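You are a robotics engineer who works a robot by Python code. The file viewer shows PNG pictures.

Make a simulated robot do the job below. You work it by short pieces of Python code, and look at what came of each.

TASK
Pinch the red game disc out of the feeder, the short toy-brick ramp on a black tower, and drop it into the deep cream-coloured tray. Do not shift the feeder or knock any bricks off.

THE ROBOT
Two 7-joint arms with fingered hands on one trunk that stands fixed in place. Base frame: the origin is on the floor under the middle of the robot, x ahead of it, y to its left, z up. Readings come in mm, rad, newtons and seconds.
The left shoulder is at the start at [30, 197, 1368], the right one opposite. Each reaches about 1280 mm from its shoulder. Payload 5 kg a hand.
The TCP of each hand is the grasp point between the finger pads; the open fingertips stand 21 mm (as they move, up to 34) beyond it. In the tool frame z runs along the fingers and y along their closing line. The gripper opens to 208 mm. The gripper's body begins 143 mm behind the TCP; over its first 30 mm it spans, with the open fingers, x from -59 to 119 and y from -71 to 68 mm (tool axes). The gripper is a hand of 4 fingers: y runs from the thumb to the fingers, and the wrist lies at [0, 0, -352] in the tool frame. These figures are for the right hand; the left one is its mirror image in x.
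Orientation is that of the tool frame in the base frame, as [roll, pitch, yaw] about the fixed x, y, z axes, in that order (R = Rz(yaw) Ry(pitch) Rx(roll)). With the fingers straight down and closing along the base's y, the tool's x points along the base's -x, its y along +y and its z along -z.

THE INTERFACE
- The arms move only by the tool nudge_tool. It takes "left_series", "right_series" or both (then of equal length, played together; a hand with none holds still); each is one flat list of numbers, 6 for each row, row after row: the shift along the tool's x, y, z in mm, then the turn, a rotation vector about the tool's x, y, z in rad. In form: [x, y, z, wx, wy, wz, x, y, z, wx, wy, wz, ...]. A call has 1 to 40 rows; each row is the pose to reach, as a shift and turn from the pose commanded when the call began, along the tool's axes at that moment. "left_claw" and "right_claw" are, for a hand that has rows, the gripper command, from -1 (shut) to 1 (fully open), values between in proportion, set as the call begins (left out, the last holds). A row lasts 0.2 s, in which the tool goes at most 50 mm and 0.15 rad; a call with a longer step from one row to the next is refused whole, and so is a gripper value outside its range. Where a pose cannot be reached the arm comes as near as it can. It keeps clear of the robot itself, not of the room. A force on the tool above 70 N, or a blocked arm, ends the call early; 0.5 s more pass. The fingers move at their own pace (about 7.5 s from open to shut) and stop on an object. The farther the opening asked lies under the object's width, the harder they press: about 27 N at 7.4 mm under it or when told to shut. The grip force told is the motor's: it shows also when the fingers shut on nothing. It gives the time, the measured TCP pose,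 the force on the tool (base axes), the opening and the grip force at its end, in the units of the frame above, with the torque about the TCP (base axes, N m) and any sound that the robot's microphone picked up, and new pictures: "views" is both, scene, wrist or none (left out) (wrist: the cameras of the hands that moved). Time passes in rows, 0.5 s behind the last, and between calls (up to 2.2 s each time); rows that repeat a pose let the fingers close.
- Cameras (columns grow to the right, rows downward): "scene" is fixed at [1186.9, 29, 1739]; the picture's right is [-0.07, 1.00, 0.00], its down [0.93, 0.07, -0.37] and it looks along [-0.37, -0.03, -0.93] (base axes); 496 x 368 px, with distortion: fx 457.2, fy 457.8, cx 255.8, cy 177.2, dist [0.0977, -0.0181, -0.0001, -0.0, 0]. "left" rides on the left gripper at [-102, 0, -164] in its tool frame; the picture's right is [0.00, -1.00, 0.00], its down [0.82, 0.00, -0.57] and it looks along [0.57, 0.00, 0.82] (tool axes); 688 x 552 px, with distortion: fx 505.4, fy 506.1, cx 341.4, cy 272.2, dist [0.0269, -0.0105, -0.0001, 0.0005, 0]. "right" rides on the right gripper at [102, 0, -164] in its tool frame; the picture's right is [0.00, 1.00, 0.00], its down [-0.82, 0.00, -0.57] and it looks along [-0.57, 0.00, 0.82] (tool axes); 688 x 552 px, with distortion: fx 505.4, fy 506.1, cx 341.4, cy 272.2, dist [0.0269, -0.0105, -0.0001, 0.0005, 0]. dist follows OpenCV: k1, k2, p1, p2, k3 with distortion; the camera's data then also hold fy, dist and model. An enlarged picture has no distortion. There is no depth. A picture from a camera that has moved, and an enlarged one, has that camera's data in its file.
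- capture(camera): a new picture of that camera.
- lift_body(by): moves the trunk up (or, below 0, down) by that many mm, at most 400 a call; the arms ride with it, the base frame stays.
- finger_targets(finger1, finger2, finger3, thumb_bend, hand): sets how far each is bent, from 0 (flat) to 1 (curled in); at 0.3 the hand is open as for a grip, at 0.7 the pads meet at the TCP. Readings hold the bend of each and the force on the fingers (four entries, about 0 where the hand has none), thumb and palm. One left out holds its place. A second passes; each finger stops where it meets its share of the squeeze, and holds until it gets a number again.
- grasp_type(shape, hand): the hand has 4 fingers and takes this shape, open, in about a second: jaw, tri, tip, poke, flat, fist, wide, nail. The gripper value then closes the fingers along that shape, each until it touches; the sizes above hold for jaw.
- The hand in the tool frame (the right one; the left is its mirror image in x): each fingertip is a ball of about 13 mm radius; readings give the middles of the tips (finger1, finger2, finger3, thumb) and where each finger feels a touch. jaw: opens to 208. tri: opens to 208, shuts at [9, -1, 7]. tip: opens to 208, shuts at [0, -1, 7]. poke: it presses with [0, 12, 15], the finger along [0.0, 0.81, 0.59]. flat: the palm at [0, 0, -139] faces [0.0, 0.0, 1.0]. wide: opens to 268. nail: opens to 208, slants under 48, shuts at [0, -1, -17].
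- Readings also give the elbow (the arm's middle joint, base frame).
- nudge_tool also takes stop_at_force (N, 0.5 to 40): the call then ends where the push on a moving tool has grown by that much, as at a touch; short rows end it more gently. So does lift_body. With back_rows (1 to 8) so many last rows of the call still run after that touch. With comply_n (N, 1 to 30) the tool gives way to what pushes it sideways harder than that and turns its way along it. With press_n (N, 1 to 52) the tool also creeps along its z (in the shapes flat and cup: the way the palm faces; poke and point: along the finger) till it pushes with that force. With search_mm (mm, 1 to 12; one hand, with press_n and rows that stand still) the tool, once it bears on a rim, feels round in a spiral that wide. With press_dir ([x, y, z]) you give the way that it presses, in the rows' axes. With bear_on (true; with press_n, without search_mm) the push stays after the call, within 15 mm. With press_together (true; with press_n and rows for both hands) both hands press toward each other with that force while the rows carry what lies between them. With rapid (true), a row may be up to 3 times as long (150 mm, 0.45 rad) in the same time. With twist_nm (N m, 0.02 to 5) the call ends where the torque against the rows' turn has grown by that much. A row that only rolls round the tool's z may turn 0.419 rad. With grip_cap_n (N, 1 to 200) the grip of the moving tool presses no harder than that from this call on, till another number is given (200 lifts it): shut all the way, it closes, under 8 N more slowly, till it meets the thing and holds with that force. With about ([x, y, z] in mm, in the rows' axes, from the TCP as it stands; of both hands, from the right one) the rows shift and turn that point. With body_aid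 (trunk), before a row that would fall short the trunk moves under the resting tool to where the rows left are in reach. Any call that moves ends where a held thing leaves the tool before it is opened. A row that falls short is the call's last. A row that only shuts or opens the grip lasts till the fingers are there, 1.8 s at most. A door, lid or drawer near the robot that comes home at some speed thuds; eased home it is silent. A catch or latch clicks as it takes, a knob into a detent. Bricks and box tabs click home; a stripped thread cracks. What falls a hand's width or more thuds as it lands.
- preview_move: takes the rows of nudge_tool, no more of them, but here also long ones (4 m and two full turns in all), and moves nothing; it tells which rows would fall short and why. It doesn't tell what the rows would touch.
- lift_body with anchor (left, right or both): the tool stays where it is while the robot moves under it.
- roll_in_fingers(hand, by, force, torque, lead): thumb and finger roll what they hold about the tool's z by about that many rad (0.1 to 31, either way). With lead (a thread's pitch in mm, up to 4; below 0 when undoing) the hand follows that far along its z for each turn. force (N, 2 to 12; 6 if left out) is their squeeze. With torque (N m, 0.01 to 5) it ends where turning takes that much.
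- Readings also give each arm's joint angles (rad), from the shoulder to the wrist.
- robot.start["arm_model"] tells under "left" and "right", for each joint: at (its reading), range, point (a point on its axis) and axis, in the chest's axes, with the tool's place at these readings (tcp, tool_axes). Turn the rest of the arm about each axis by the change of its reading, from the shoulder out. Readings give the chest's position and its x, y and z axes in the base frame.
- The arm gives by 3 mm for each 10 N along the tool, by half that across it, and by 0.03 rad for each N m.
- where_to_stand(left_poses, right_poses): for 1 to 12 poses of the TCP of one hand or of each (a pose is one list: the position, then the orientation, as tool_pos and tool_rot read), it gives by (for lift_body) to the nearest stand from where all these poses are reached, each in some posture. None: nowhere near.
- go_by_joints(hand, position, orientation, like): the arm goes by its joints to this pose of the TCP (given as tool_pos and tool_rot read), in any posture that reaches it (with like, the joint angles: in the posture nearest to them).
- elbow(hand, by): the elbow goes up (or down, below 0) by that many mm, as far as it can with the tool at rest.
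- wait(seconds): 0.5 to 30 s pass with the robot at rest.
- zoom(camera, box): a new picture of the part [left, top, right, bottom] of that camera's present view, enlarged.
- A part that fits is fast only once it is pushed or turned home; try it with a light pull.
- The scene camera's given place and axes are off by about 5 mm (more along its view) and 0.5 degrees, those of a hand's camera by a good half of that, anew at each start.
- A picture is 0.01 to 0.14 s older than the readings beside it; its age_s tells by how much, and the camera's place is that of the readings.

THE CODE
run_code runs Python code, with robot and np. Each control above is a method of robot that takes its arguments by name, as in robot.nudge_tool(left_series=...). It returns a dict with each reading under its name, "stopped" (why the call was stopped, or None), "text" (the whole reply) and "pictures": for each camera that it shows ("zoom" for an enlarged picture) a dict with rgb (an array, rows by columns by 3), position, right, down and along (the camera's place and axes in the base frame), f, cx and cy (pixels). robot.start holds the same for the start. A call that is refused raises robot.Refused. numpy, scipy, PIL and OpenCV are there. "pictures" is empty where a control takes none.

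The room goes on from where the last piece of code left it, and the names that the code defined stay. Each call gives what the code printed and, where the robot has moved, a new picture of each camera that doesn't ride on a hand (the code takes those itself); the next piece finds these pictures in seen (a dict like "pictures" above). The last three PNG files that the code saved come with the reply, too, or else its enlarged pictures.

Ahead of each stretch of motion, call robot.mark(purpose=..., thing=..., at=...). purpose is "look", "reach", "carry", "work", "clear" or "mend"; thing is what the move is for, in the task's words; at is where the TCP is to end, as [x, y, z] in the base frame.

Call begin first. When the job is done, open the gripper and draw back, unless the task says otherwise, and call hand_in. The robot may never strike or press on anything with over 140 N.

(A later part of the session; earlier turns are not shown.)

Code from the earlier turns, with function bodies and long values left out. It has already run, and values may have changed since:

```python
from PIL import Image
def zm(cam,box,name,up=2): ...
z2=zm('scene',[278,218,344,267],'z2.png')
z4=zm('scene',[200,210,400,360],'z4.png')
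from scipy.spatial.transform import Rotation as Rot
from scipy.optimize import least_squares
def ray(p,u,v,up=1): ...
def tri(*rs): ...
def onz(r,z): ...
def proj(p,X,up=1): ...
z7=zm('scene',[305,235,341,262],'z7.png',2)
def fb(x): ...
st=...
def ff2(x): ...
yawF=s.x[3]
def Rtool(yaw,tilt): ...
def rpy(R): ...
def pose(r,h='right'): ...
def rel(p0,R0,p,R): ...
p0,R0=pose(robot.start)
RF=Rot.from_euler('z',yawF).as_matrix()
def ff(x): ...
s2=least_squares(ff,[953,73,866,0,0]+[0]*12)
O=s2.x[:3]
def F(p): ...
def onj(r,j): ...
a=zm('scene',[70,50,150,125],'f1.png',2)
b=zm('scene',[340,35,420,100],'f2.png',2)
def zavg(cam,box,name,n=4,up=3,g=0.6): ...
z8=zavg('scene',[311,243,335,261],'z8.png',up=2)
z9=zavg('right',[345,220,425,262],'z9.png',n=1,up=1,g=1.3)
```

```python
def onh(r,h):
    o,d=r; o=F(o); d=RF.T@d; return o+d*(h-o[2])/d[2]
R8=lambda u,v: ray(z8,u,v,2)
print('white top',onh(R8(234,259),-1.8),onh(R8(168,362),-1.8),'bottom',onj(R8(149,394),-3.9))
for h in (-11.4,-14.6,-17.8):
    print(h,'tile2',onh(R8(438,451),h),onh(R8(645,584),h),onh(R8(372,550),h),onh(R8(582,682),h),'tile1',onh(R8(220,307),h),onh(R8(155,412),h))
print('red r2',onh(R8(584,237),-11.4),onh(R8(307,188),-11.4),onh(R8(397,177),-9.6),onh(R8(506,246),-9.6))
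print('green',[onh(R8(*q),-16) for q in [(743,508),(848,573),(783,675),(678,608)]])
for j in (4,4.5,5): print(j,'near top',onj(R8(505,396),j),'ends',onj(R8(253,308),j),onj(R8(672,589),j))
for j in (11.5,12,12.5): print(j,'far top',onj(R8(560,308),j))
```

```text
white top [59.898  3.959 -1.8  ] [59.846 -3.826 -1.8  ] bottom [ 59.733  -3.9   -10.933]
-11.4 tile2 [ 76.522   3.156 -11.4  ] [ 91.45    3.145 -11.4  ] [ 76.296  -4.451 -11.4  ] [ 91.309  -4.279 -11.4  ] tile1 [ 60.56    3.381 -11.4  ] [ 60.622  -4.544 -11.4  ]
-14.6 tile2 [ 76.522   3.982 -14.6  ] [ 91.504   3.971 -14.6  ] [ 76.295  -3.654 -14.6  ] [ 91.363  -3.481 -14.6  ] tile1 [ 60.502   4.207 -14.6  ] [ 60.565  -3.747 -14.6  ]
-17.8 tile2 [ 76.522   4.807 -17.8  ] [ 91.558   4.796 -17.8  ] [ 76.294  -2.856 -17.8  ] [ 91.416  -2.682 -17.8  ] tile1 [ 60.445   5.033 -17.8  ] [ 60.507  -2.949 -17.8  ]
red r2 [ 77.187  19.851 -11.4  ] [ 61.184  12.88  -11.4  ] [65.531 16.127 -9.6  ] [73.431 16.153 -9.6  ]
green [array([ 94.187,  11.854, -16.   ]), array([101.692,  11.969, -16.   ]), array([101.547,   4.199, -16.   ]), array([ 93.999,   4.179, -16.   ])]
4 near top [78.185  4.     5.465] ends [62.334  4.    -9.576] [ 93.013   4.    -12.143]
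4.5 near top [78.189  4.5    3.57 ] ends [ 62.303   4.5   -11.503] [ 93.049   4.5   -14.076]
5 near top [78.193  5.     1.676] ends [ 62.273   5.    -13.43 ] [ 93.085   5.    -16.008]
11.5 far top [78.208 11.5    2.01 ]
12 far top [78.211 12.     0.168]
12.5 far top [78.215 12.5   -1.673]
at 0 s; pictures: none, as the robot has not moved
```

```python
def W(f): return O+RF@np.array(f,float)
def Rg(tilt,side,yaw=None):
    yaw=yawF if yaw is None else yaw
    i=np.array([np.cos(yaw),np.sin(yaw),0])
    return Rot.from_rotvec(-i*np.radians(side)).as_matrix()@Rtool(yaw,np.radians(tilt))
RG=Rg(30,3); print(RF.T@RG)
cmd=[p0.copy(),R0.copy()]
def sm(t): return t*t*(3-2*t)
def bez(P,t):
    P=[np.array(p,float) for p in P]
    while len(P)>1: P=[a*(1-t)+b*t for a,b in zip(P[:-1],P[1:])]
    return P[0]
def path(ctrl,R,n):
    rv=Rot.from_matrix(cmd[1].T@R).as_rotvec()
    return [(bez([cmd[0]]+list(ctrl),sm(k/n)),cmd[1]@Rot.from_rotvec(rv*sm(k/n)).as_matrix()) for k in range(1,n+1)]
def rows(ps): return [float(x) for p,R in ps for x in rel(cmd[0],cmd[1],p,R)]
def show(r):
    print('\n'.join(l for l in r['text'].split('\n') if not l.startswith('left')))
def go(ps,**kw):
    r=robot.nudge_tool(right_series=rows(ps),**kw)
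    if r['stopped']: cmd[0],cmd[1]=pose(r)
    else: cmd[0],cmd[1]=ps[-1][0].copy(),ps[-1][1].copy()
    show(r); print('cmd',cmd[0]); return r
G=W([82,8,-6]); PRE=G-RG[:,2]*60
ps=path([(p0+PRE)/2+[25,0,35],PRE-RG[:,2]*50,PRE],RG,34)
pv=robot.preview_move(right_series=rows(ps+[(G,RG)])); print(G,PRE,pv['text'])
if 'every row is in reach' in pv['text']:
    robot.mark(purpose='reach',thing='red game disc',at=[float(x) for x in PRE])
    r=robot.grasp_type(shape='nail',hand='right'); show(r)
    r1=go(ps,right_claw=-0.77,views='wrist')
    h1=r1['pictures']['right']; Image.fromarray(h1['rgb']).save('h1.png')
```

```text
[[-0.866 -0.     0.5  ]
 [-0.026  0.999 -0.045]
 [-0.499 -0.052 -0.865]]
[987.108 148.418 861.061] [969.961 123.651 912.951] every row is in reach
right fingertips at the last pose, as now bent (base frame): [[872.0, 182.0, 831.0], [887.0, 211.0, 849.0], [902.0, 239.0, 868.0], [1091.0, 94.0, 864.0]]
time_s: 0.9
right_tool_pos: [739.9, -367.3, 1000.5]
right_tool_rot: [3.141, -0.002, 3.139]
right_force: [0.0, 0.3, 0.3]
right_torque: [0.01, 0.0, 0.02]
right_gripper_width: 208.2
right_grip_force: 0.1
right_shape: nail
right_bend: [0.0, 0.3, 0.0, 0.22]
right_finger forces: [0.0, 0.1, 0.1, 0.0, 0.1, 0.0]
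right_fingertips: [[36.4, 162.5, -19.4], [0.2, 116.7, 8.8], [-37.1, 163.2, -19.6], [0.2, -119.7, 5.8]]
right_joint angles: [0.237, 0.777, 0.014, 1.524, -0.487, 0.819, -1.466]
right_elbow: [385.3, -381.7, 1630.7]
trunk travel left (down, up): [-220.0, 270.0]
chest position: [6.8, -0.2, 1366.2]
chest axes: [[1.0, 0.0, -0.0046], [0.0, 1.0, 0.0003], [0.0046, -0.0003, 1.0]]
time_s: 8.7
right_tool_pos: [967.9, 124.2, 916.1]
right_tool_rot: [-3.08, 0.516, -2.057]
right_force: [0.3, 0.8, -0.4]
right_torque: [-0.01, -0.02, 0.01]
right_gripper_width: 24.3
right_grip_force: 0.0
right_shape: nail
right_bend: [0.0, 0.71, 0.0, 0.56]
right_finger forces: [0.0, 0.0, 0.0, 0.1, 0.0, 0.1]
right_fingertips: [[37.1, 164.2, -19.7], [0.8, 24.5, -14.9], [-37.1, 164.2, -19.1], [-0.2, -28.4, -18.9]]
right_joint angles: [0.059, 1.4, 0.469, 0.923, -0.649, 0.625, -2.241]
right_elbow: [507.2, -222.0, 1403.6]
right joints allow a turn about the tool's z of: [6.109, -0.873]
trunk travel left (down, up): [-220.0, 270.0]
chest position: [7.0, 0.5, 1365.4]
chest axes: [[1.0, 0.0, -0.0051], [0.0, 1.0, -0.001], [0.0051, 0.001, 1.0]]
cmd [969.961 123.651 912.951]
at 9 s; pictures: scene, h1.png
```

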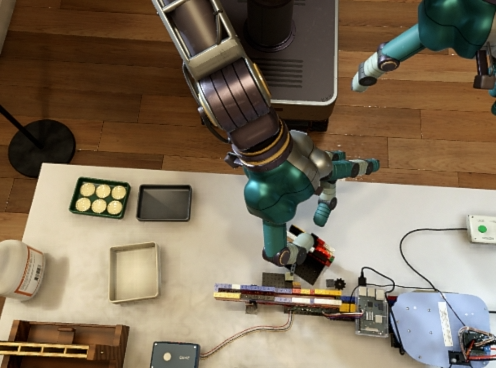

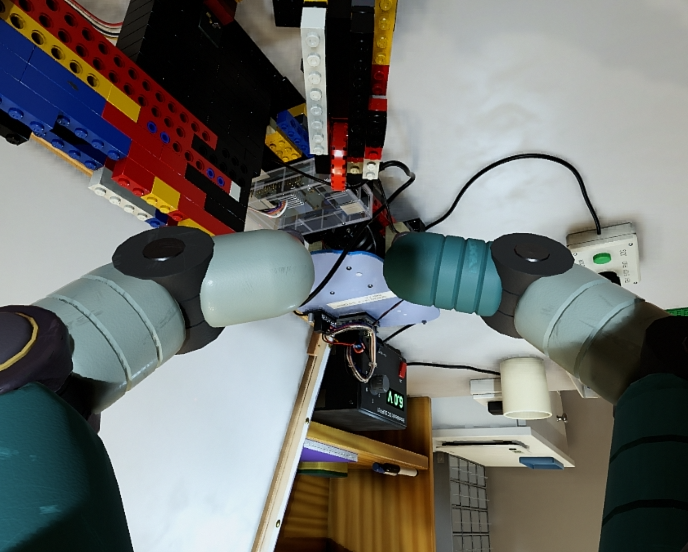

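```python
hz1=zavg('right',[270,80,430,208],'hz1.png',n=2,up=2,g=0.6)
hz2=zavg('right',[250,190,450,350],'hz2.png',n=2,up=2,g=0.6)
sz1=zavg('scene',[270,200,360,275],'sz1.png',n=2,up=2,g=0.7)
print({k:v for k,v in hz1.items() if k!='rgb'});print({k:v for k,v in h1.items() if k!='rgb'})
```

```text
{'position': array([ 880.3,  -21.1, 1007.2]), 'right': array([-0.867,  0.495, -0.051]), 'down': array([0.172, 0.394, 0.903]), 'along': array([ 0.467,  0.774, -0.427]), 'f': 2176.0, 'cx': 307.1, 'cy': 823.3, 'age_s': 0.024}
{'position': array([ 880.3,  -21.1, 1007.2]), 'right': array([-0.867,  0.495, -0.051]), 'down': array([0.172, 0.394, 0.903]), 'along': array([ 0.467,  0.774, -0.427]), 'f': 505.4, 'cx': 341.4, 'cy': 272.2, 'fy': 506.1, 'dist': array([ 0.027, -0.011, -0.   ,  0.001,  0.   ]), 'model': 'radial', 'age_s': 0.024}
at 9 s; pictures: hz1.png, hz2.png, sz1.png
```

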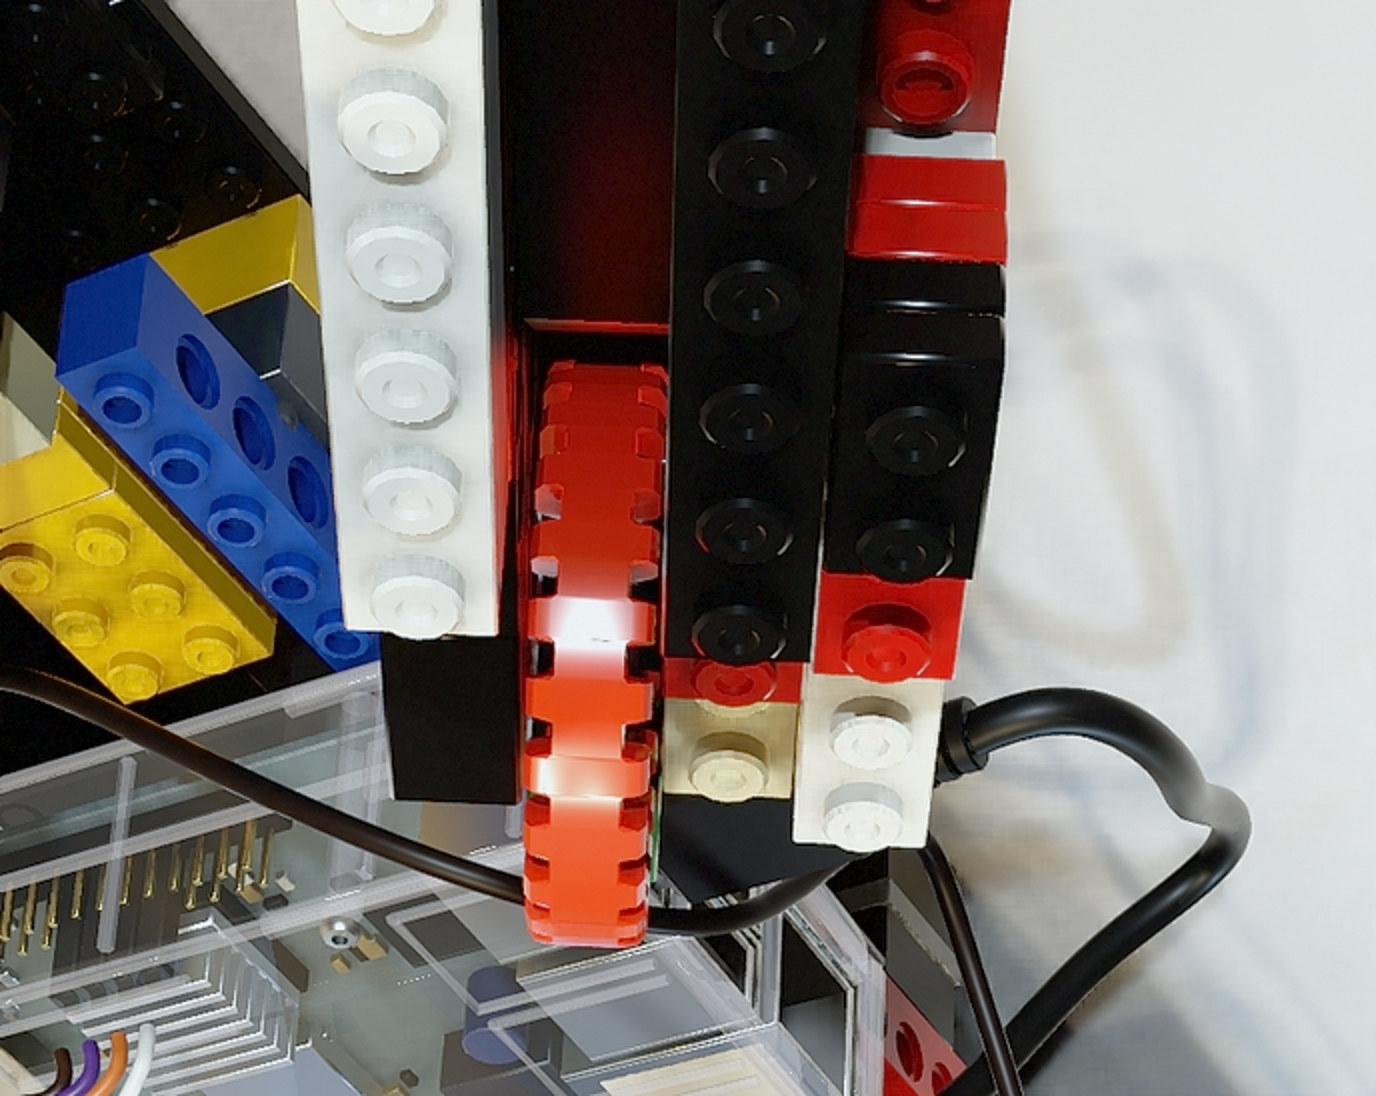

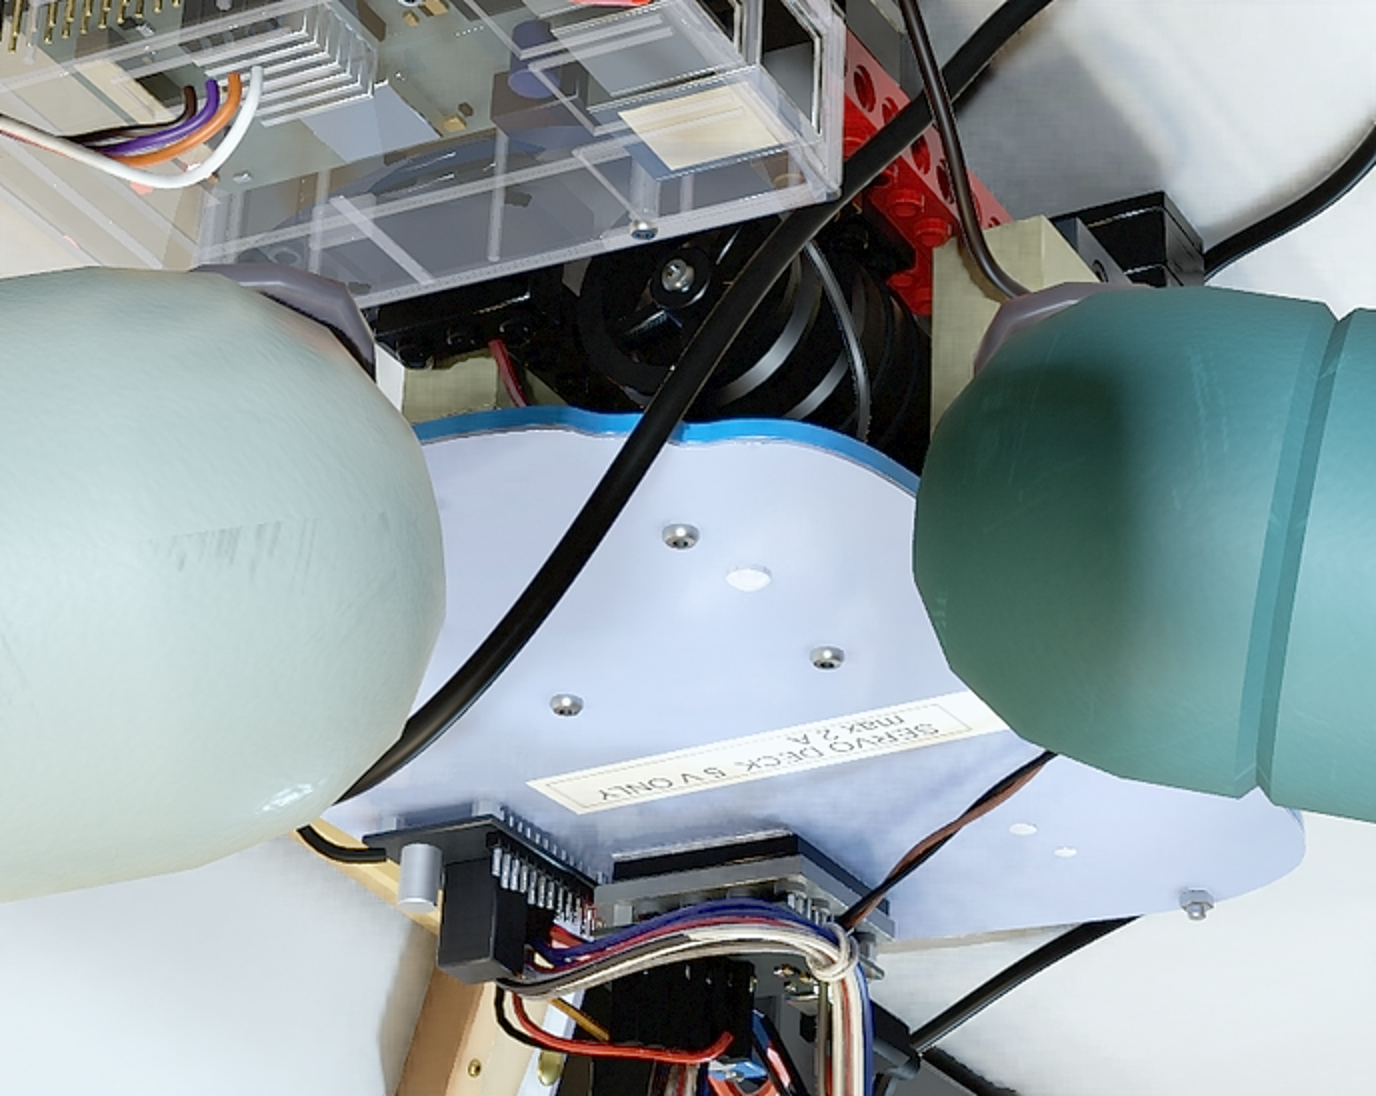

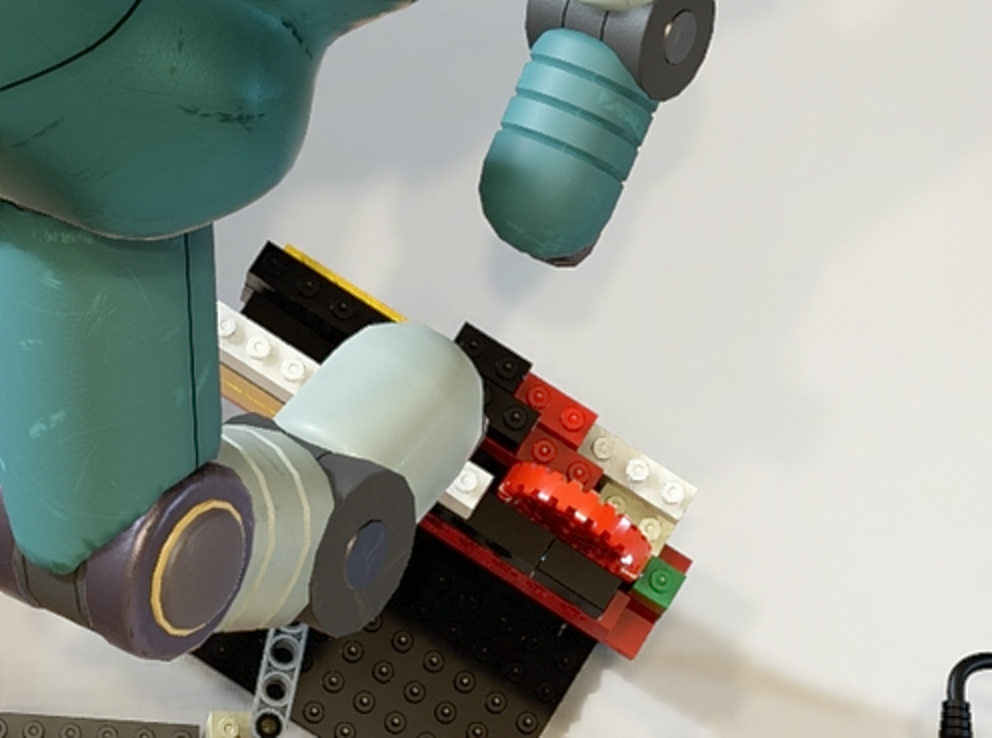

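```python
hp={(3,0):(392,138),(4,0):(399,268),(5,0):(406,390),(6,0):(411,503),(7,0):(417,612),
(2,2):(770,35),(3,2):(762,172),(4,2):(755,300),(5,2):(749,421),(6,2):(743,535),(7,2):(738,640),
(5,3):(915,443),(6,3):(904,553),(8,3):(885,655),(10,3):(870,745),(11,3):(862,828),(9,2):(734,680),(11,2):(728,778)}
def adj(p,x):
    q=dict(p); R=Rot.from_rotvec(x[3:6]).as_matrix(); q['position']=p['position']+x[:3]
    for k in ('right','down','along'): q[k]=R@p[k]
    return q
def gi(i,j,g): return 0 if j==0 else (7 if g==0 else g)
def studs(x):
    d=np.vstack([np.zeros(3),x[12:].reshape(7,3)])
    return {(i,j):np.array([8*i,8*j,0])+d[gi(i,j,g)] for uv,i,j,g in st}
def fj(x):
    Rf=RF@Rot.from_rotvec(x[9:12]).as_matrix(); Of=O+x[6:9]; P=studs(x); c=adj(hz1,x[:6]); e=[]
    for uv,i,j,g in st:
        X=Of+Rf@P[(i,j)]
        e+=list((proj(z2,X,2)-uv)/(3 if (i,j)==(10,2) else 0.7))
        if (i,j) in hp: e+=list((proj(c,X,2)-hp[(i,j)])/1.5)
    e+=list(x[:3]/6)+list(x[3:6]/0.01)+list(x[9:12]/[0.008,0.05,0.004])+[(P[(12,1)][1]-8.1)/0.2]
    return np.array(e)
q=least_squares(fj,np.zeros(33)); print(q.x[:12],np.std(q.fun)); P=studs(q.x)
for k in [(7,0),(7,2),(8,2),(9,2),(10,2),(11,2),(6,3),(8,3),(9,3),(10,3),(11,3),(12,1)]: print(k,P[k])
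Rf=RF@Rot.from_rotvec(q.x[9:12]).as_matrix(); Of=O+q.x[6:9]
def toF(r): return Rf.T@(r[0]-Of),Rf.T@r[1]
def pl(r,ax,v): o,d=toF(r); return o+d*(v-o[ax])/d[ax]
c1=adj(hz1,q.x[:6]); c2=adj(hz2,q.x[:6])
print('cam in F',toF(ray(c1,587,945,2)))
for v,sg in ((946,1),(362,-1)):
    o,d=toF(ray(c1,590,v,2)); n=np.array([-d[2],0,d[0]]);n/=np.linalg.norm(n)
    hc=(o@n-sg*16-n[0]*77.9)/n[2]; print('disc centre h',hc)
for uv in [(524,880),(648,880),(526,770),(653,770),(529,620),(656,620)]:
    o,d=toF(ray(c1,*uv,2)); ts=np.linspace(200,280,8001); X=o+ts[:,None]*d; k=np.argmax(np.hypot(X[:,0]-77.9,X[:,2]-hc)<16); print(uv,X[k])
print('tile end',pl(ray(c1,518,804,2),0,91.5),pl(ray(c1,395,800,2),0,91.5))
# balls
def ballres(x,obs):
    return [np.linalg.norm(np.cross(x[:3]-o,d))-x[3] for o,d in obs]
fo=[toF(ray(c2,*uv,2)) for uv in [(913,560),(918,490),(943,415),(985,358),(945,665),(1000,720),(1030,320)]]+[toF(ray(sz1,*uv,2)) for uv in [(479,190),(489,222),(515,248),(548,258),(582,250),(607,222)]]
to=[toF(ray(c2,*uv,2)) for uv in [(446,590),(438,510),(415,430),(370,370),(310,318),(432,660),(400,740),(350,790)]]+[toF(ray(sz1,*uv,2)) for uv in [(368,326),(410,321),(450,337),(475,368),(484,405)]]
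bf=least_squares(ballres,[45,30,60,13],args=(fo,)); bt=least_squares(ballres,[45,-20,60,15],args=(to,))
print('finger',bf.x,bf.fun,'thumb',bt.x,bt.fun)
p1,R1=pose(r1)
for k in (1,3): print('reading',Rf.T@(p1+R1@r1['right_fingertips'][k]-Of))
print(Rf.T@R1)
rr=robot.capture(camera='right'); print(rr['text'])
```

```text
[-0.101 -2.947  0.718  0.003 -0.001  0.009  0.067 -0.009  0.121  0.
 -0.011 -0.002] 0.5777415131791211
(7, 0) [56.  0.  0.]
(7, 2) [57.483 16.297 -0.316]
(8, 2) [ 65.25   16.226 -10.189]
(9, 2) [ 73.25   16.226 -10.189]
(10, 2) [ 82.581  16.106 -16.693]
(11, 2) [ 90.581  16.106 -16.693]
(6, 3) [50.945 24.192 -0.833]
(8, 3) [66.779 24.198 -7.181]
(9, 3) [ 74.734  24.169 -13.566]
(10, 3) [ 82.734  24.169 -13.566]
(11, 3) [ 90.734  24.169 -13.566]
(12, 1) [ 97.589   8.1   -14.627]
cam in F (array([-119.183,   15.937,  142.11 ]), array([ 0.82 , -0.029, -0.572]))
disc centre h -14.920498891120397
disc centre h -15.016099509215465
(524, 880) [77.159  5.225  0.961]
(648, 880) [76.667 12.015  0.936]
(526, 770) [70.064  5.292 -1.076]
(653, 770) [69.774 12.082 -1.238]
(529, 620) [64.357  5.19  -6.507]
(656, 620) [64.203 11.897 -6.761]
tile end [ 91.5     3.76  -14.791] [ 91.5    -3.542 -14.673]
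finger [42.106 40.086 60.867 12.644] [-0.238 -0.407 -0.314 -0.218  0.101 -0.074 -0.034  0.278  0.194  0.252
  0.399  0.341 -0.281] thumb [ 41.044 -11.26   66.238  14.992] [ 0.103 -0.071  0.183  0.045  0.096  0.121  0.513  0.308 -0.081 -0.32
 -0.329 -0.378 -0.19 ]
reading [44.04  38.07  59.645]
reading [ 43.02  -14.541  66.458]
[[-0.875 -0.001  0.484]
 [-0.027  0.999 -0.047]
 [-0.483 -0.054 -0.874]]
taken
at 9 s; pictures: none, as the robot has not moved
```

```python
sz2=zavg('scene',[300,190,350,230],'sz2.png',n=3,up=2,g=0.7)
hz3=zavg('right',[270,205,430,300],'hz3.png',n=3,up=2,g=0.6)
hz4=zavg('right',[100,190,600,370],'hz4.png',n=2,up=2,g=0.6)
```

```text
at 9 s; pictures: sz2.png, hz3.png, hz4.png
```

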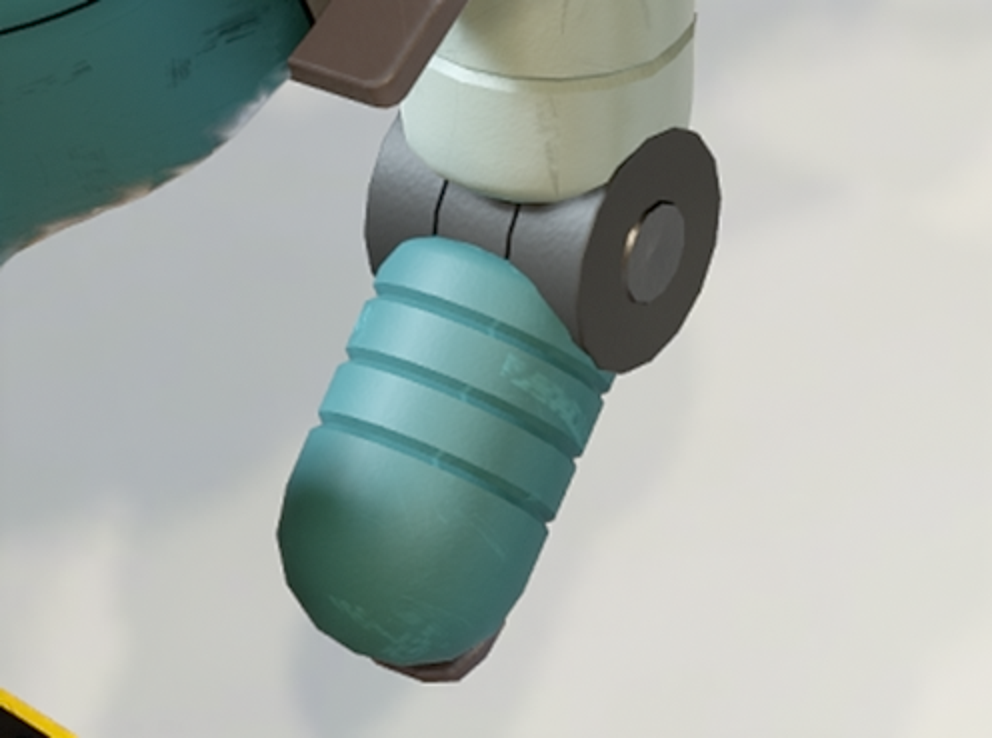

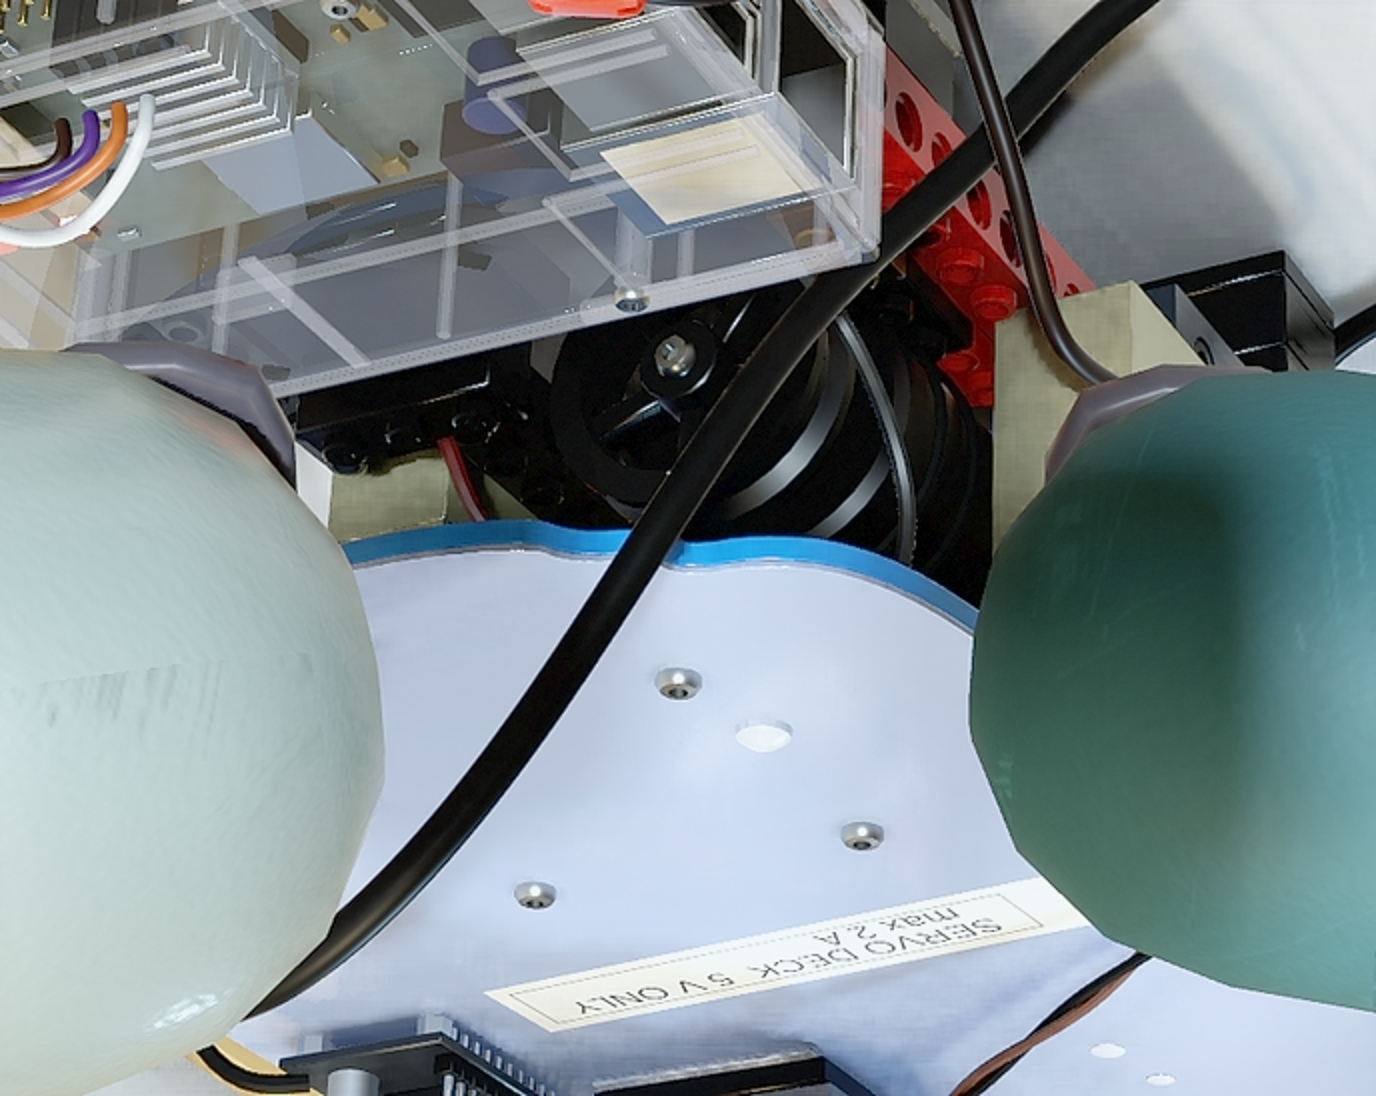

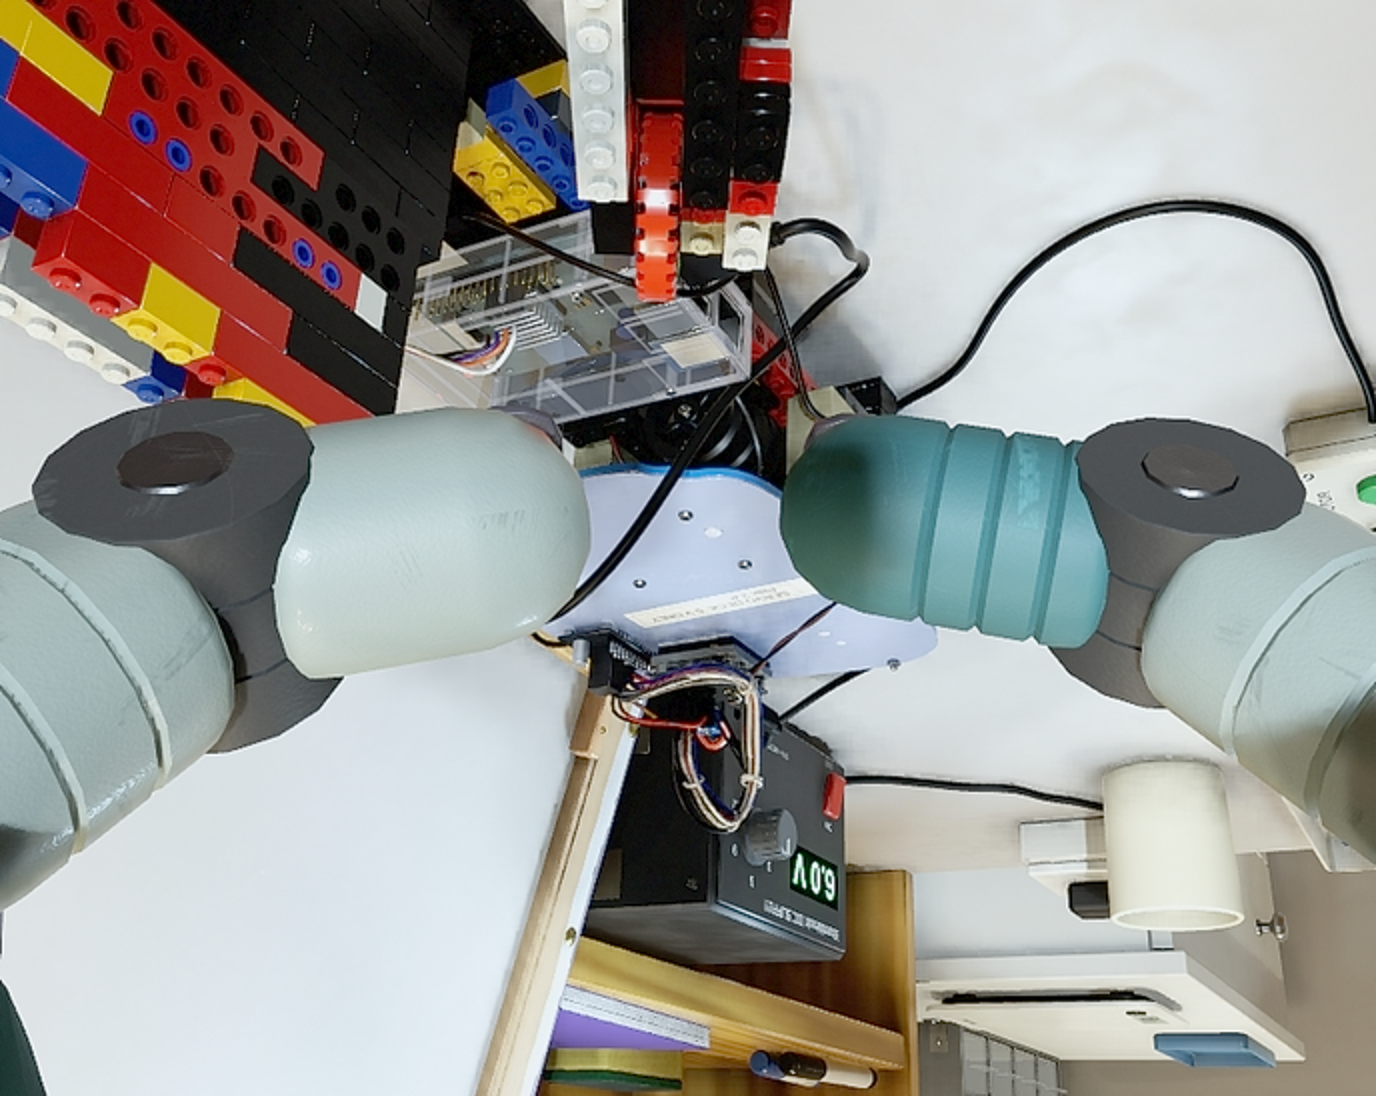

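```python
RT=Rf.T@R1
tipsT={'f':np.array([0,24.6,-15]),'t':np.array([0,-27.4,-18.6])}
pT=((bf.x[:3]-RT@tipsT['f'])+(bt.x[:3]-RT@tipsT['t']))/2
print('TCP in F',pT,'reading',Rf.T@(p1-Of),'balls in tool',RT.T@(bf.x[:3]-pT),RT.T@(bt.x[:3]-pT))
def toT(r): o,d=toF(r); return RT.T@(o-pT),RT.T@d
c3=adj(hz3,q.x[:6]); c4=adj(hz4,q.x[:6]); ch=adj(h1,q.x[:6])
def mir(r): m=np.array([-1,1,1]); return r[0]*m,r[1]*m
print('finger DIP',tri(toT(ray(c4,1190,468,2)),mir(toT(ray(sz2,660,250,2)))))
print('thumb DIP',tri(toT(ray(c4,175,460,2)),mir(toT(ray(sz1,368,552,2)))))
print('thumb PIP',tri(toT(ray(ch,-3,335)),mir(toT(ray(sz1,203,565,2)))))
def onx(r,x=0): o,d=r; return o+d*(x-o[0])/d[0]
for a_,b_ in [((1044,470),(422,681)),((1044,470),(459,682)),((1080,392),(487,655)),((1160,366),(505,622))]:
    print('nail',tri(toT(ray(c3,*a_,2)),mir(toT(ray(sz2,*b_,2)))))
for uv in [(422,681),(459,682),(487,655),(380,662)]: print(uv,onx(toT(ray(sz2,*uv,2))))
for uv in [(1044,470),(1047,455),(297,480),(293,425)]: print(uv,onx(toT(ray(c3,*uv,2))))
# open jaw pose from the start
off=Rf@(pT-Rf.T@(p1-Of))
def toT0(r): return R0.T@(r[0]-p0-off),R0.T@r[1]
print('open f3 PIP',onx(toT0(ray(a,303,412,2)),-37-16),'DIP',onx(toT0(ray(a,497,565,2)),-37-15),'ball',onx(toT0(ray(a,585,592,2)),-37),'nail',onx(toT0(ray(a,662,615,2)),-37))
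print('open f2 DIP',onx(toT0(ray(a,535,390,2)),-15))
hz5=zavg('right',[0,40,260,248],'hz5.png',n=1,up=2,g=0.7)
z4b=zavg('scene',[260,270,360,330],'z4b.png',n=2,up=2,g=0.8)
```

```text
TCP in F [49.707 15.03  48.799] reading [51.973 12.934 48.325] balls in tool [  0.15   24.379 -15.39 ] [ -0.15  -27.179 -18.21 ]
finger DIP (array([  4.053,  65.593, -10.961]), [np.float64(0.20449094418875788), np.float64(0.20449094418870659)])
thumb DIP (array([ 16.486, -58.995, -27.563]), [np.float64(0.38715519766226514), np.float64(0.387155197662257)])
thumb PIP (array([ 17.719, -87.255, -69.932]), [np.float64(0.08784158840108126), np.float64(0.08784158840104626)])
nail (array([ 1.394, 16.264, -1.049]), [np.float64(0.12926977998459233), np.float64(0.12926977998465466)])
nail (array([ 7.051, 15.32 , -7.248]), [np.float64(1.6437675376465795), np.float64(1.6437675376466339)])
nail (array([ 13.403,  15.885, -13.755]), [np.float64(0.46800785054102706), np.float64(0.46800785054099997)])
nail (array([ 15.353,  18.645, -16.242]), [np.float64(0.16035426078522974), np.float64(0.16035426078522905)])
(422, 681) [ 0.    17.327  1.471]
(459, 682) [ 0.    21.313  7.512]
(487, 655) [ 0.    25.972  9.251]
(380, 662) [ 0.    13.894 -7.096]
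(1044, 470) [ 0.    16.525  0.938]
(1047, 455) [ 0.    16.768  2.203]
(297, 480) [  0.    -16.649   0.069]
(293, 425) [  0.    -17.081   4.731]
open f3 PIP [-53.     89.929 -70.431] DIP [-52.    108.227 -19.714] ball [-37.    111.698  15.719] nail [-37.    124.606  22.707]
open f2 DIP [-15.    108.018 -19.465]
at 9 s; pictures: hz5.png, z4b.png
```

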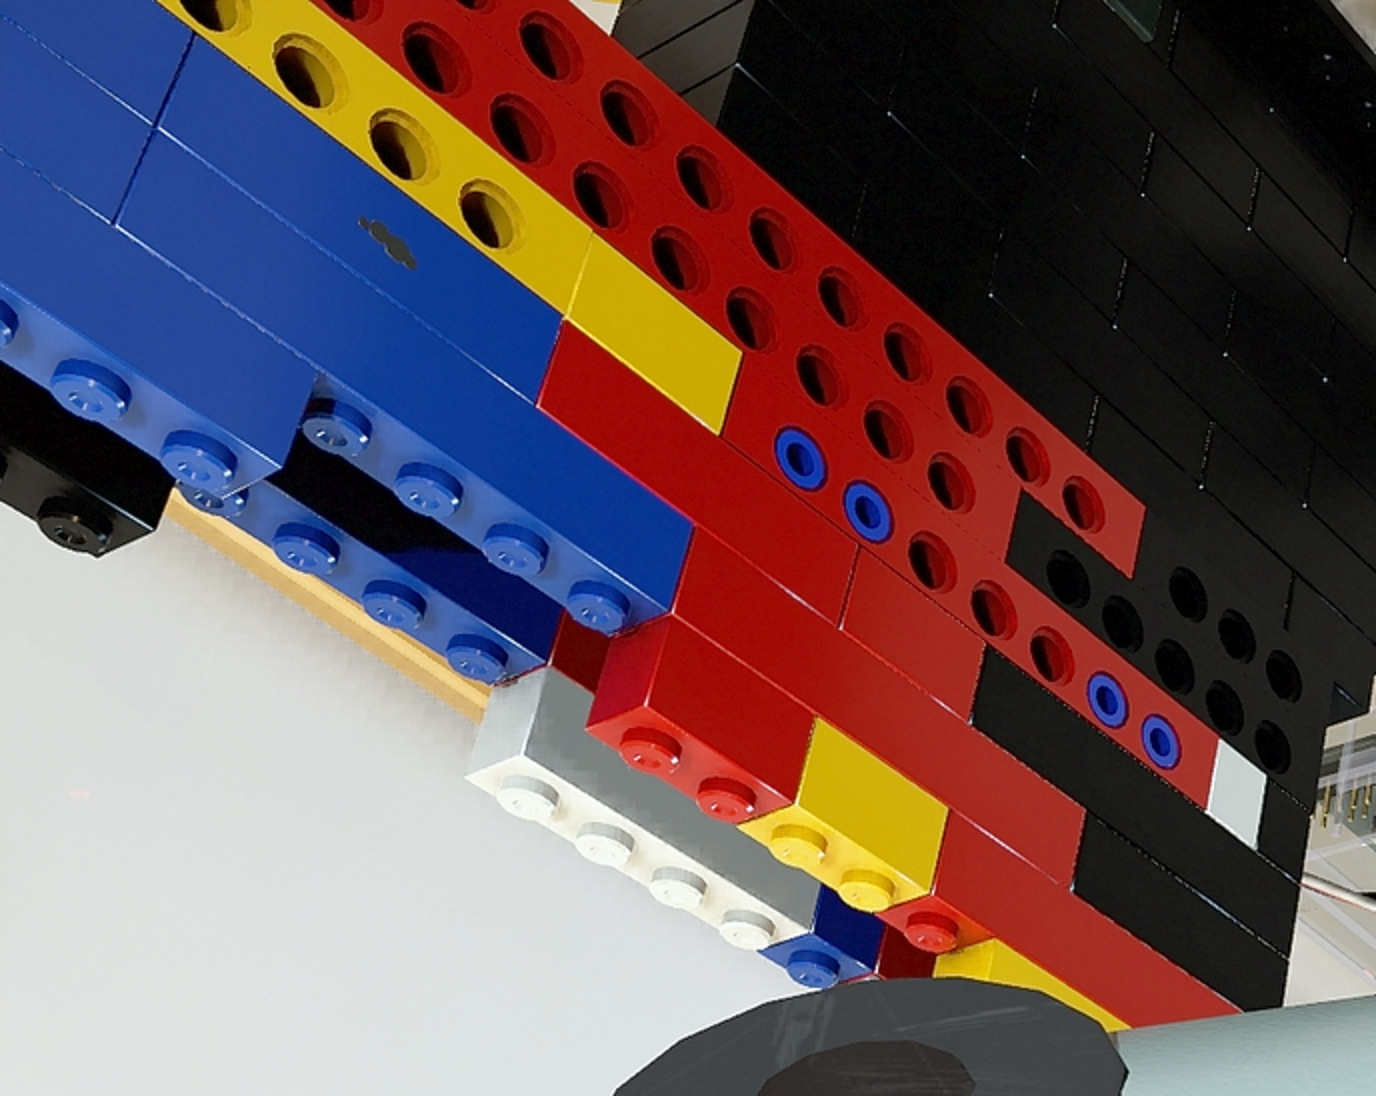

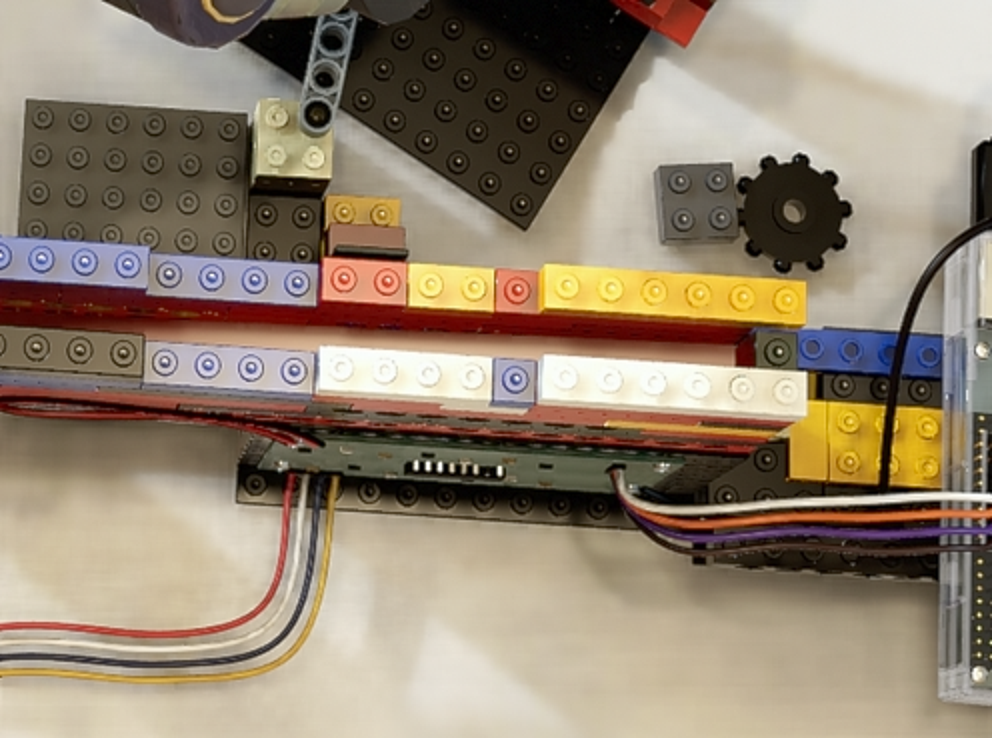

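```python
c5=adj(hz5,q.x[:6])
CH=[]
for a_,b_ in [((88,398),(85,261)),((197,467),(128,263)),((335,433),(169,273)),((596,612),(297,281)),((648,757),(344,279)),((724,805),(387,281)),((797,850),(431,285)),((865,895),(474,287)),((929,937),(517,289)),((526,803),(340,367)),((746,934),(472,375))]:
    X,e=tri(toF(ray(c5,*a_,2)),toF(ray(z4b,*b_,2))); CH.append(X); print(X,Of+Rf@X,round(e[0],2))
for h in (10,15,20,25,30):
    A=pl(ray(z4b,567,286,2),2,h);B=pl(ray(z4b,786,299,2),2,h); print(h,A,B,np.linalg.norm(A-B)/5)
print('finger DIP',onx(toT(ray(c4,1190,468,2)),14.5),onx(toT(ray(sz2,660,250,2)),-14.5))
pL,RL=pose(robot.start,'left')
def toL(r): return RL.T@(r[0]-pL-off),RL.T@r[1]
print('open thumb PIP',onx(toL(ray(b,590,355,2)),-18),'DIP',onx(toL(ray(b,357,525,2)),-16.5),'ball',onx(toL(ray(b,278,555,2)),0),'nail',onx(toL(ray(b,174,625,2)),-4),onx(toL(ray(b,176,505,2)),4))
```

```text
[  28.209 -111.157   12.645] [1064.245   42.584  880.144] 0.55
[  35.031 -107.028   12.645] [1064.026   50.555  880.223] 0.51
[  41.821 -102.969    2.979] [1063.906   58.56   870.635] 0.48
[ 62.452 -90.935   3.038] [1063.636   82.44   870.93 ] 0.42
[ 69.758 -87.184  12.344] [1063.932   90.553  880.32 ] 0.33
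[ 76.526 -83.089  12.34 ] [1063.716   98.46   880.394] 0.33
[ 83.645 -79.128  12.034] [1063.79   106.609  880.17 ] 0.3
[ 90.412 -75.055  12.213] [1063.592  114.503  880.426] 0.28
[ 97.153 -71.015  12.336] [1063.41   122.357  880.626] 0.31
[  77.539 -100.955   12.421] [1079.748   90.512  880.485] 0.32
[ 98.306 -88.765  12.285] [1079.411  114.59   880.588] 0.34
10 [104.686 -64.731  10.   ] [139.344 -44.328  10.   ] 8.043536718690758
15 [104.583 -65.659  15.   ] [139.039 -45.374  15.   ] 7.996820364392079
20 [104.479 -66.586  20.   ] [138.734 -46.42   20.   ] 7.950104010093393
25 [104.375 -67.514  25.   ] [138.429 -47.467  25.   ] 7.903387655794715
30 [104.272 -68.442  30.   ] [138.124 -48.513  30.   ] 7.856671301496033
finger DIP [ 14.5    58.257 -26.791] [-14.5    56.852 -28.206]
open thumb PIP [-18.    -96.139 -76.014] DIP [ -16.5   -118.445  -28.075] ball [  -0.    -123.066    5.979] nail [  -4.    -136.489   21.63 ] [   4.    -140.308   -0.093]
at 9 s; pictures: none, as the robot has not moved
```

```python
boxes=[((-4,59.9),(-3.9,3.9),-1.8),((60,91.5),(-3.9,3.9),-14.7),((-2.4,61.4),(12.3,20.2),-2.0),((61.3,77.2),(12.3,20.2),-11.9),((78.6,94.5),(12.3,20.1),-18.4),
((39,54.9),(20.2,28.1),-2.5),((54.8,70.7),(20.2,28.1),-8.9),((70.8,94.7),(20.2,28.1),-15.3),((93.7,101.5),(4.2,12),-16.3)]
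SP=np.array(list(P.values()))
def sdf(X,studs=True):
    d=np.full(len(X),1e9)
    for (a0,a1),(b0,b1),h in boxes:
        e=np.c_[np.maximum(a0-X[:,0],X[:,0]-a1),np.maximum(b0-X[:,1],X[:,1]-b1),np.maximum(X[:,2]-h,-60-X[:,2])]
        d=np.minimum(d,np.linalg.norm(np.maximum(e,0),axis=1)+np.minimum(e.max(1),0))
    if studs:
      for p in SP:
        e=np.c_[np.hypot(X[:,0]-p[0],X[:,1]-p[1])-2.4,X[:,2]-p[2]]
        d=np.minimum(d,np.linalg.norm(np.maximum(e,0),axis=1)+np.minimum(e.max(1),0))
    return d
def chute(X):
    Wd=Of+X@Rf.T; e=np.c_[np.maximum(1059.5-Wd[:,0],Wd[:,0]-1084),Wd[:,2]-880.5]
    return np.linalg.norm(np.maximum(e,0),axis=1)+np.minimum(e.max(1),0)
def hand(gap,w=7):
    pts=[];out=[]
    for sg,r,z,sl,pip in ((1,13,8.3,32,(30,-80)),(-1,15,6,32,(32,-80))):
        c=np.array([0,sg*(gap/2+r),z+0.33*gap/2]); a_=np.radians(sl)-(gap-7)/2/147
        f=np.array([0,-sg*np.sin(a_),np.cos(a_)]); d=np.array([0,sg*np.cos(a_),np.sin(a_)]); out.append(c)
        for t in np.linspace(0,35,15): pts.append(np.r_[c-f*t,r])
        D=c-35*f
        for th in np.linspace(0,2*np.pi,24,endpoint=False):
            for x in (-r-1,0,r+1): pts.append(np.r_[D+[x,(r+2)*np.cos(th),(r+2)*np.sin(th)],0])
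        Q=c+[0,sg*pip[0],pip[1]]
        for t in np.linspace(0,1,10): pts.append(np.r_[D+(Q-D)*t,r+2])
        pts.append(np.r_[Q,r+11])
        for t in np.linspace(-5,r,10):
            for x in np.linspace(-w,w,5): pts.append(np.r_[c+f*t+d*(r+0.5)+[x,0,0],0.8])
    return np.array(pts),out
for w in (7,3):
  H,(cf,ct)=hand(6.4,w)
  for tilt in (30,40,45,50,55):
    for side in (0,-2,-4):
        R=RF.T@Rg(tilt,side); best=None
        for i in np.arange(79,86.1,0.5):
            lo,hi=-4,8
            for _ in range(9):
                h=(lo+hi)/2; T=np.array([i,24.8,h])-R@cf; X=T+H[:,:3]@R.T
                if (sdf(X)-H[:,3]).min()>0: hi=h
                else: lo=h
            rf=np.hypot(i-77.9,hi+15); tt=T+R@ct; rt=np.hypot(tt[0]-77.9,tt[2]+15)
            if best is None or rf+rt<best[0]: best=(rf+rt,i,hi,rf,rt,(chute(X)-H[:,3]).min())
        print(w,tilt,side,np.array(best[1:]))
```

```text
7 30 0 [81.5   -0.508 14.933 16.665 31.298]
7 30 -2 [81.5   -0.508 14.933 15.477 29.483]
7 30 -4 [81.    -0.344 14.981 14.353 28.071]
7 40 0 [81.5   -0.508 14.933 16.392 33.417]
7 40 -2 [81.5   -0.508 14.933 15.201 31.647]
7 40 -4 [80.5   -0.18  15.047 14.223 30.601]
7 45 0 [81.5   -0.508 14.933 16.239 34.344]
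7 45 -2 [81.5   -0.508 14.933 15.047 32.615]
7 45 -4 [80.5   -0.039 15.185 14.217 31.674]
7 50 0 [81.5   -0.508 14.933 16.076 35.171]
7 50 -2 [81.5   -0.508 14.933 14.883 33.515]
7 50 -4 [80.5    0.102 15.324 14.202 32.687]
7 55 0 [81.5   -0.508 14.933 15.904 35.923]
7 55 -2 [81.5   -0.508 14.933 14.71  34.353]
7 55 -4 [80.5    0.266 15.485 14.177 33.643]
3 30 0 [81.5   -0.508 14.933 16.665 31.298]
3 30 -2 [81.5   -0.508 14.933 15.477 29.483]
3 30 -4 [81.    -0.344 14.981 14.353 28.071]
3 40 0 [81.5   -0.508 14.933 16.392 33.417]
3 40 -2 [81.5   -0.508 14.933 15.201 31.647]
3 40 -4 [80.5   -0.18  15.047 14.223 30.601]
3 45 0 [81.5   -0.508 14.933 16.239 34.344]
3 45 -2 [81.5   -0.508 14.933 15.047 32.615]
3 45 -4 [80.5   -0.039 15.185 14.217 31.674]
3 50 0 [81.5   -0.508 14.933 16.076 35.171]
3 50 -2 [81.5   -0.508 14.933 14.883 33.515]
3 50 -4 [80.5    0.102 15.324 14.202 32.687]
3 55 0 [81.5   -0.508 14.933 15.904 35.923]
3 55 -2 [81.5   -0.508 14.933 14.71  34.353]
3 55 -4 [80.5    0.266 15.485 14.177 33.643]
at 9 s; pictures: none, as the robot has not moved
```

```python
RGF=RF.T@Rg(38,-3); H,(cf,ct)=hand(6.6)
TG=np.array([81.5,24.9,0.0])-RGF@cf; print('TCP goal in F',TG)
T2=TG+[-1,0,7]
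cmd[0],cmd[1]=p1.copy(),R1.copy()
n=35; rv=Rot.from_matrix(RT.T@RGF).as_rotvec(); ps=[]; cl=[]
for k in range(1,n+1):
    u=sm((k/n)**2); Tk=bez([pT,T2+[-8,0,22],T2],u); Rk=RT@Rot.from_rotvec(rv*u).as_matrix()
    ps.append((p1+Rf@(Tk-pT),Rf@Rk))
    Hk,_=hand(max(14,208-208*max(0,k*0.2-0.2)/7.5)); X=Tk+Hk[:,:3]@Rk.T
    cl.append([(sdf(X)-Hk[:,3]).min(),(chute(X)-Hk[:,3]).min()])
cl=np.array(cl); print(cl.T.round(0))
pv=robot.preview_move(right_series=rows(ps)); print(pv['text'])
if 'every row is in reach' in pv['text'] and cl.min()>5:
    robot.mark(purpose='reach',thing='red game disc',at=[float(x) for x in p1+Rf@(TG-pT)])
    r=robot.grasp_type(shape='tip',hand='right'); show(r)
    r2=go(ps,right_claw=-0.865,views='wrist')
    h2=r2['pictures']['right']; Image.fromarray(h2['rgb']).save('h2.png')
    hz6=zavg('right',[250,150,450,310],'hz6.png',n=2,up=2,g=0.6)
    sz3=zavg('scene',[290,215,360,285],'sz3.png',n=3,up=2,g=0.7)
```

```text
TCP goal in F [75.72   8.235  6.535]
[[89. 87. 84. 82. 79. 77. 74. 71. 69. 67. 64. 62. 59. 56. 54. 51. 49. 46.
  44. 41. 39. 36. 34. 31. 28. 25. 22. 19. 17. 14. 12. 10.  8.  6.  6.]
 [-8. -7. -6. -6. -5. -4. -5. -5. -5. -5. -4. -4. -4. -3. -1. -0.  1.  2.
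   3.  5.  7.  9. 11. 12. 14. 16. 17. 19. 20. 22. 24. 26. 27. 28. 29.]]
every row is in reach
right fingertips at the last pose, as now bent (base frame): [[824.0, 189.0, 880.0], [962.0, 147.0, 894.0], [854.0, 238.0, 927.0], [1006.0, 120.0, 894.0]]
at 9 s; pictures: scene
```

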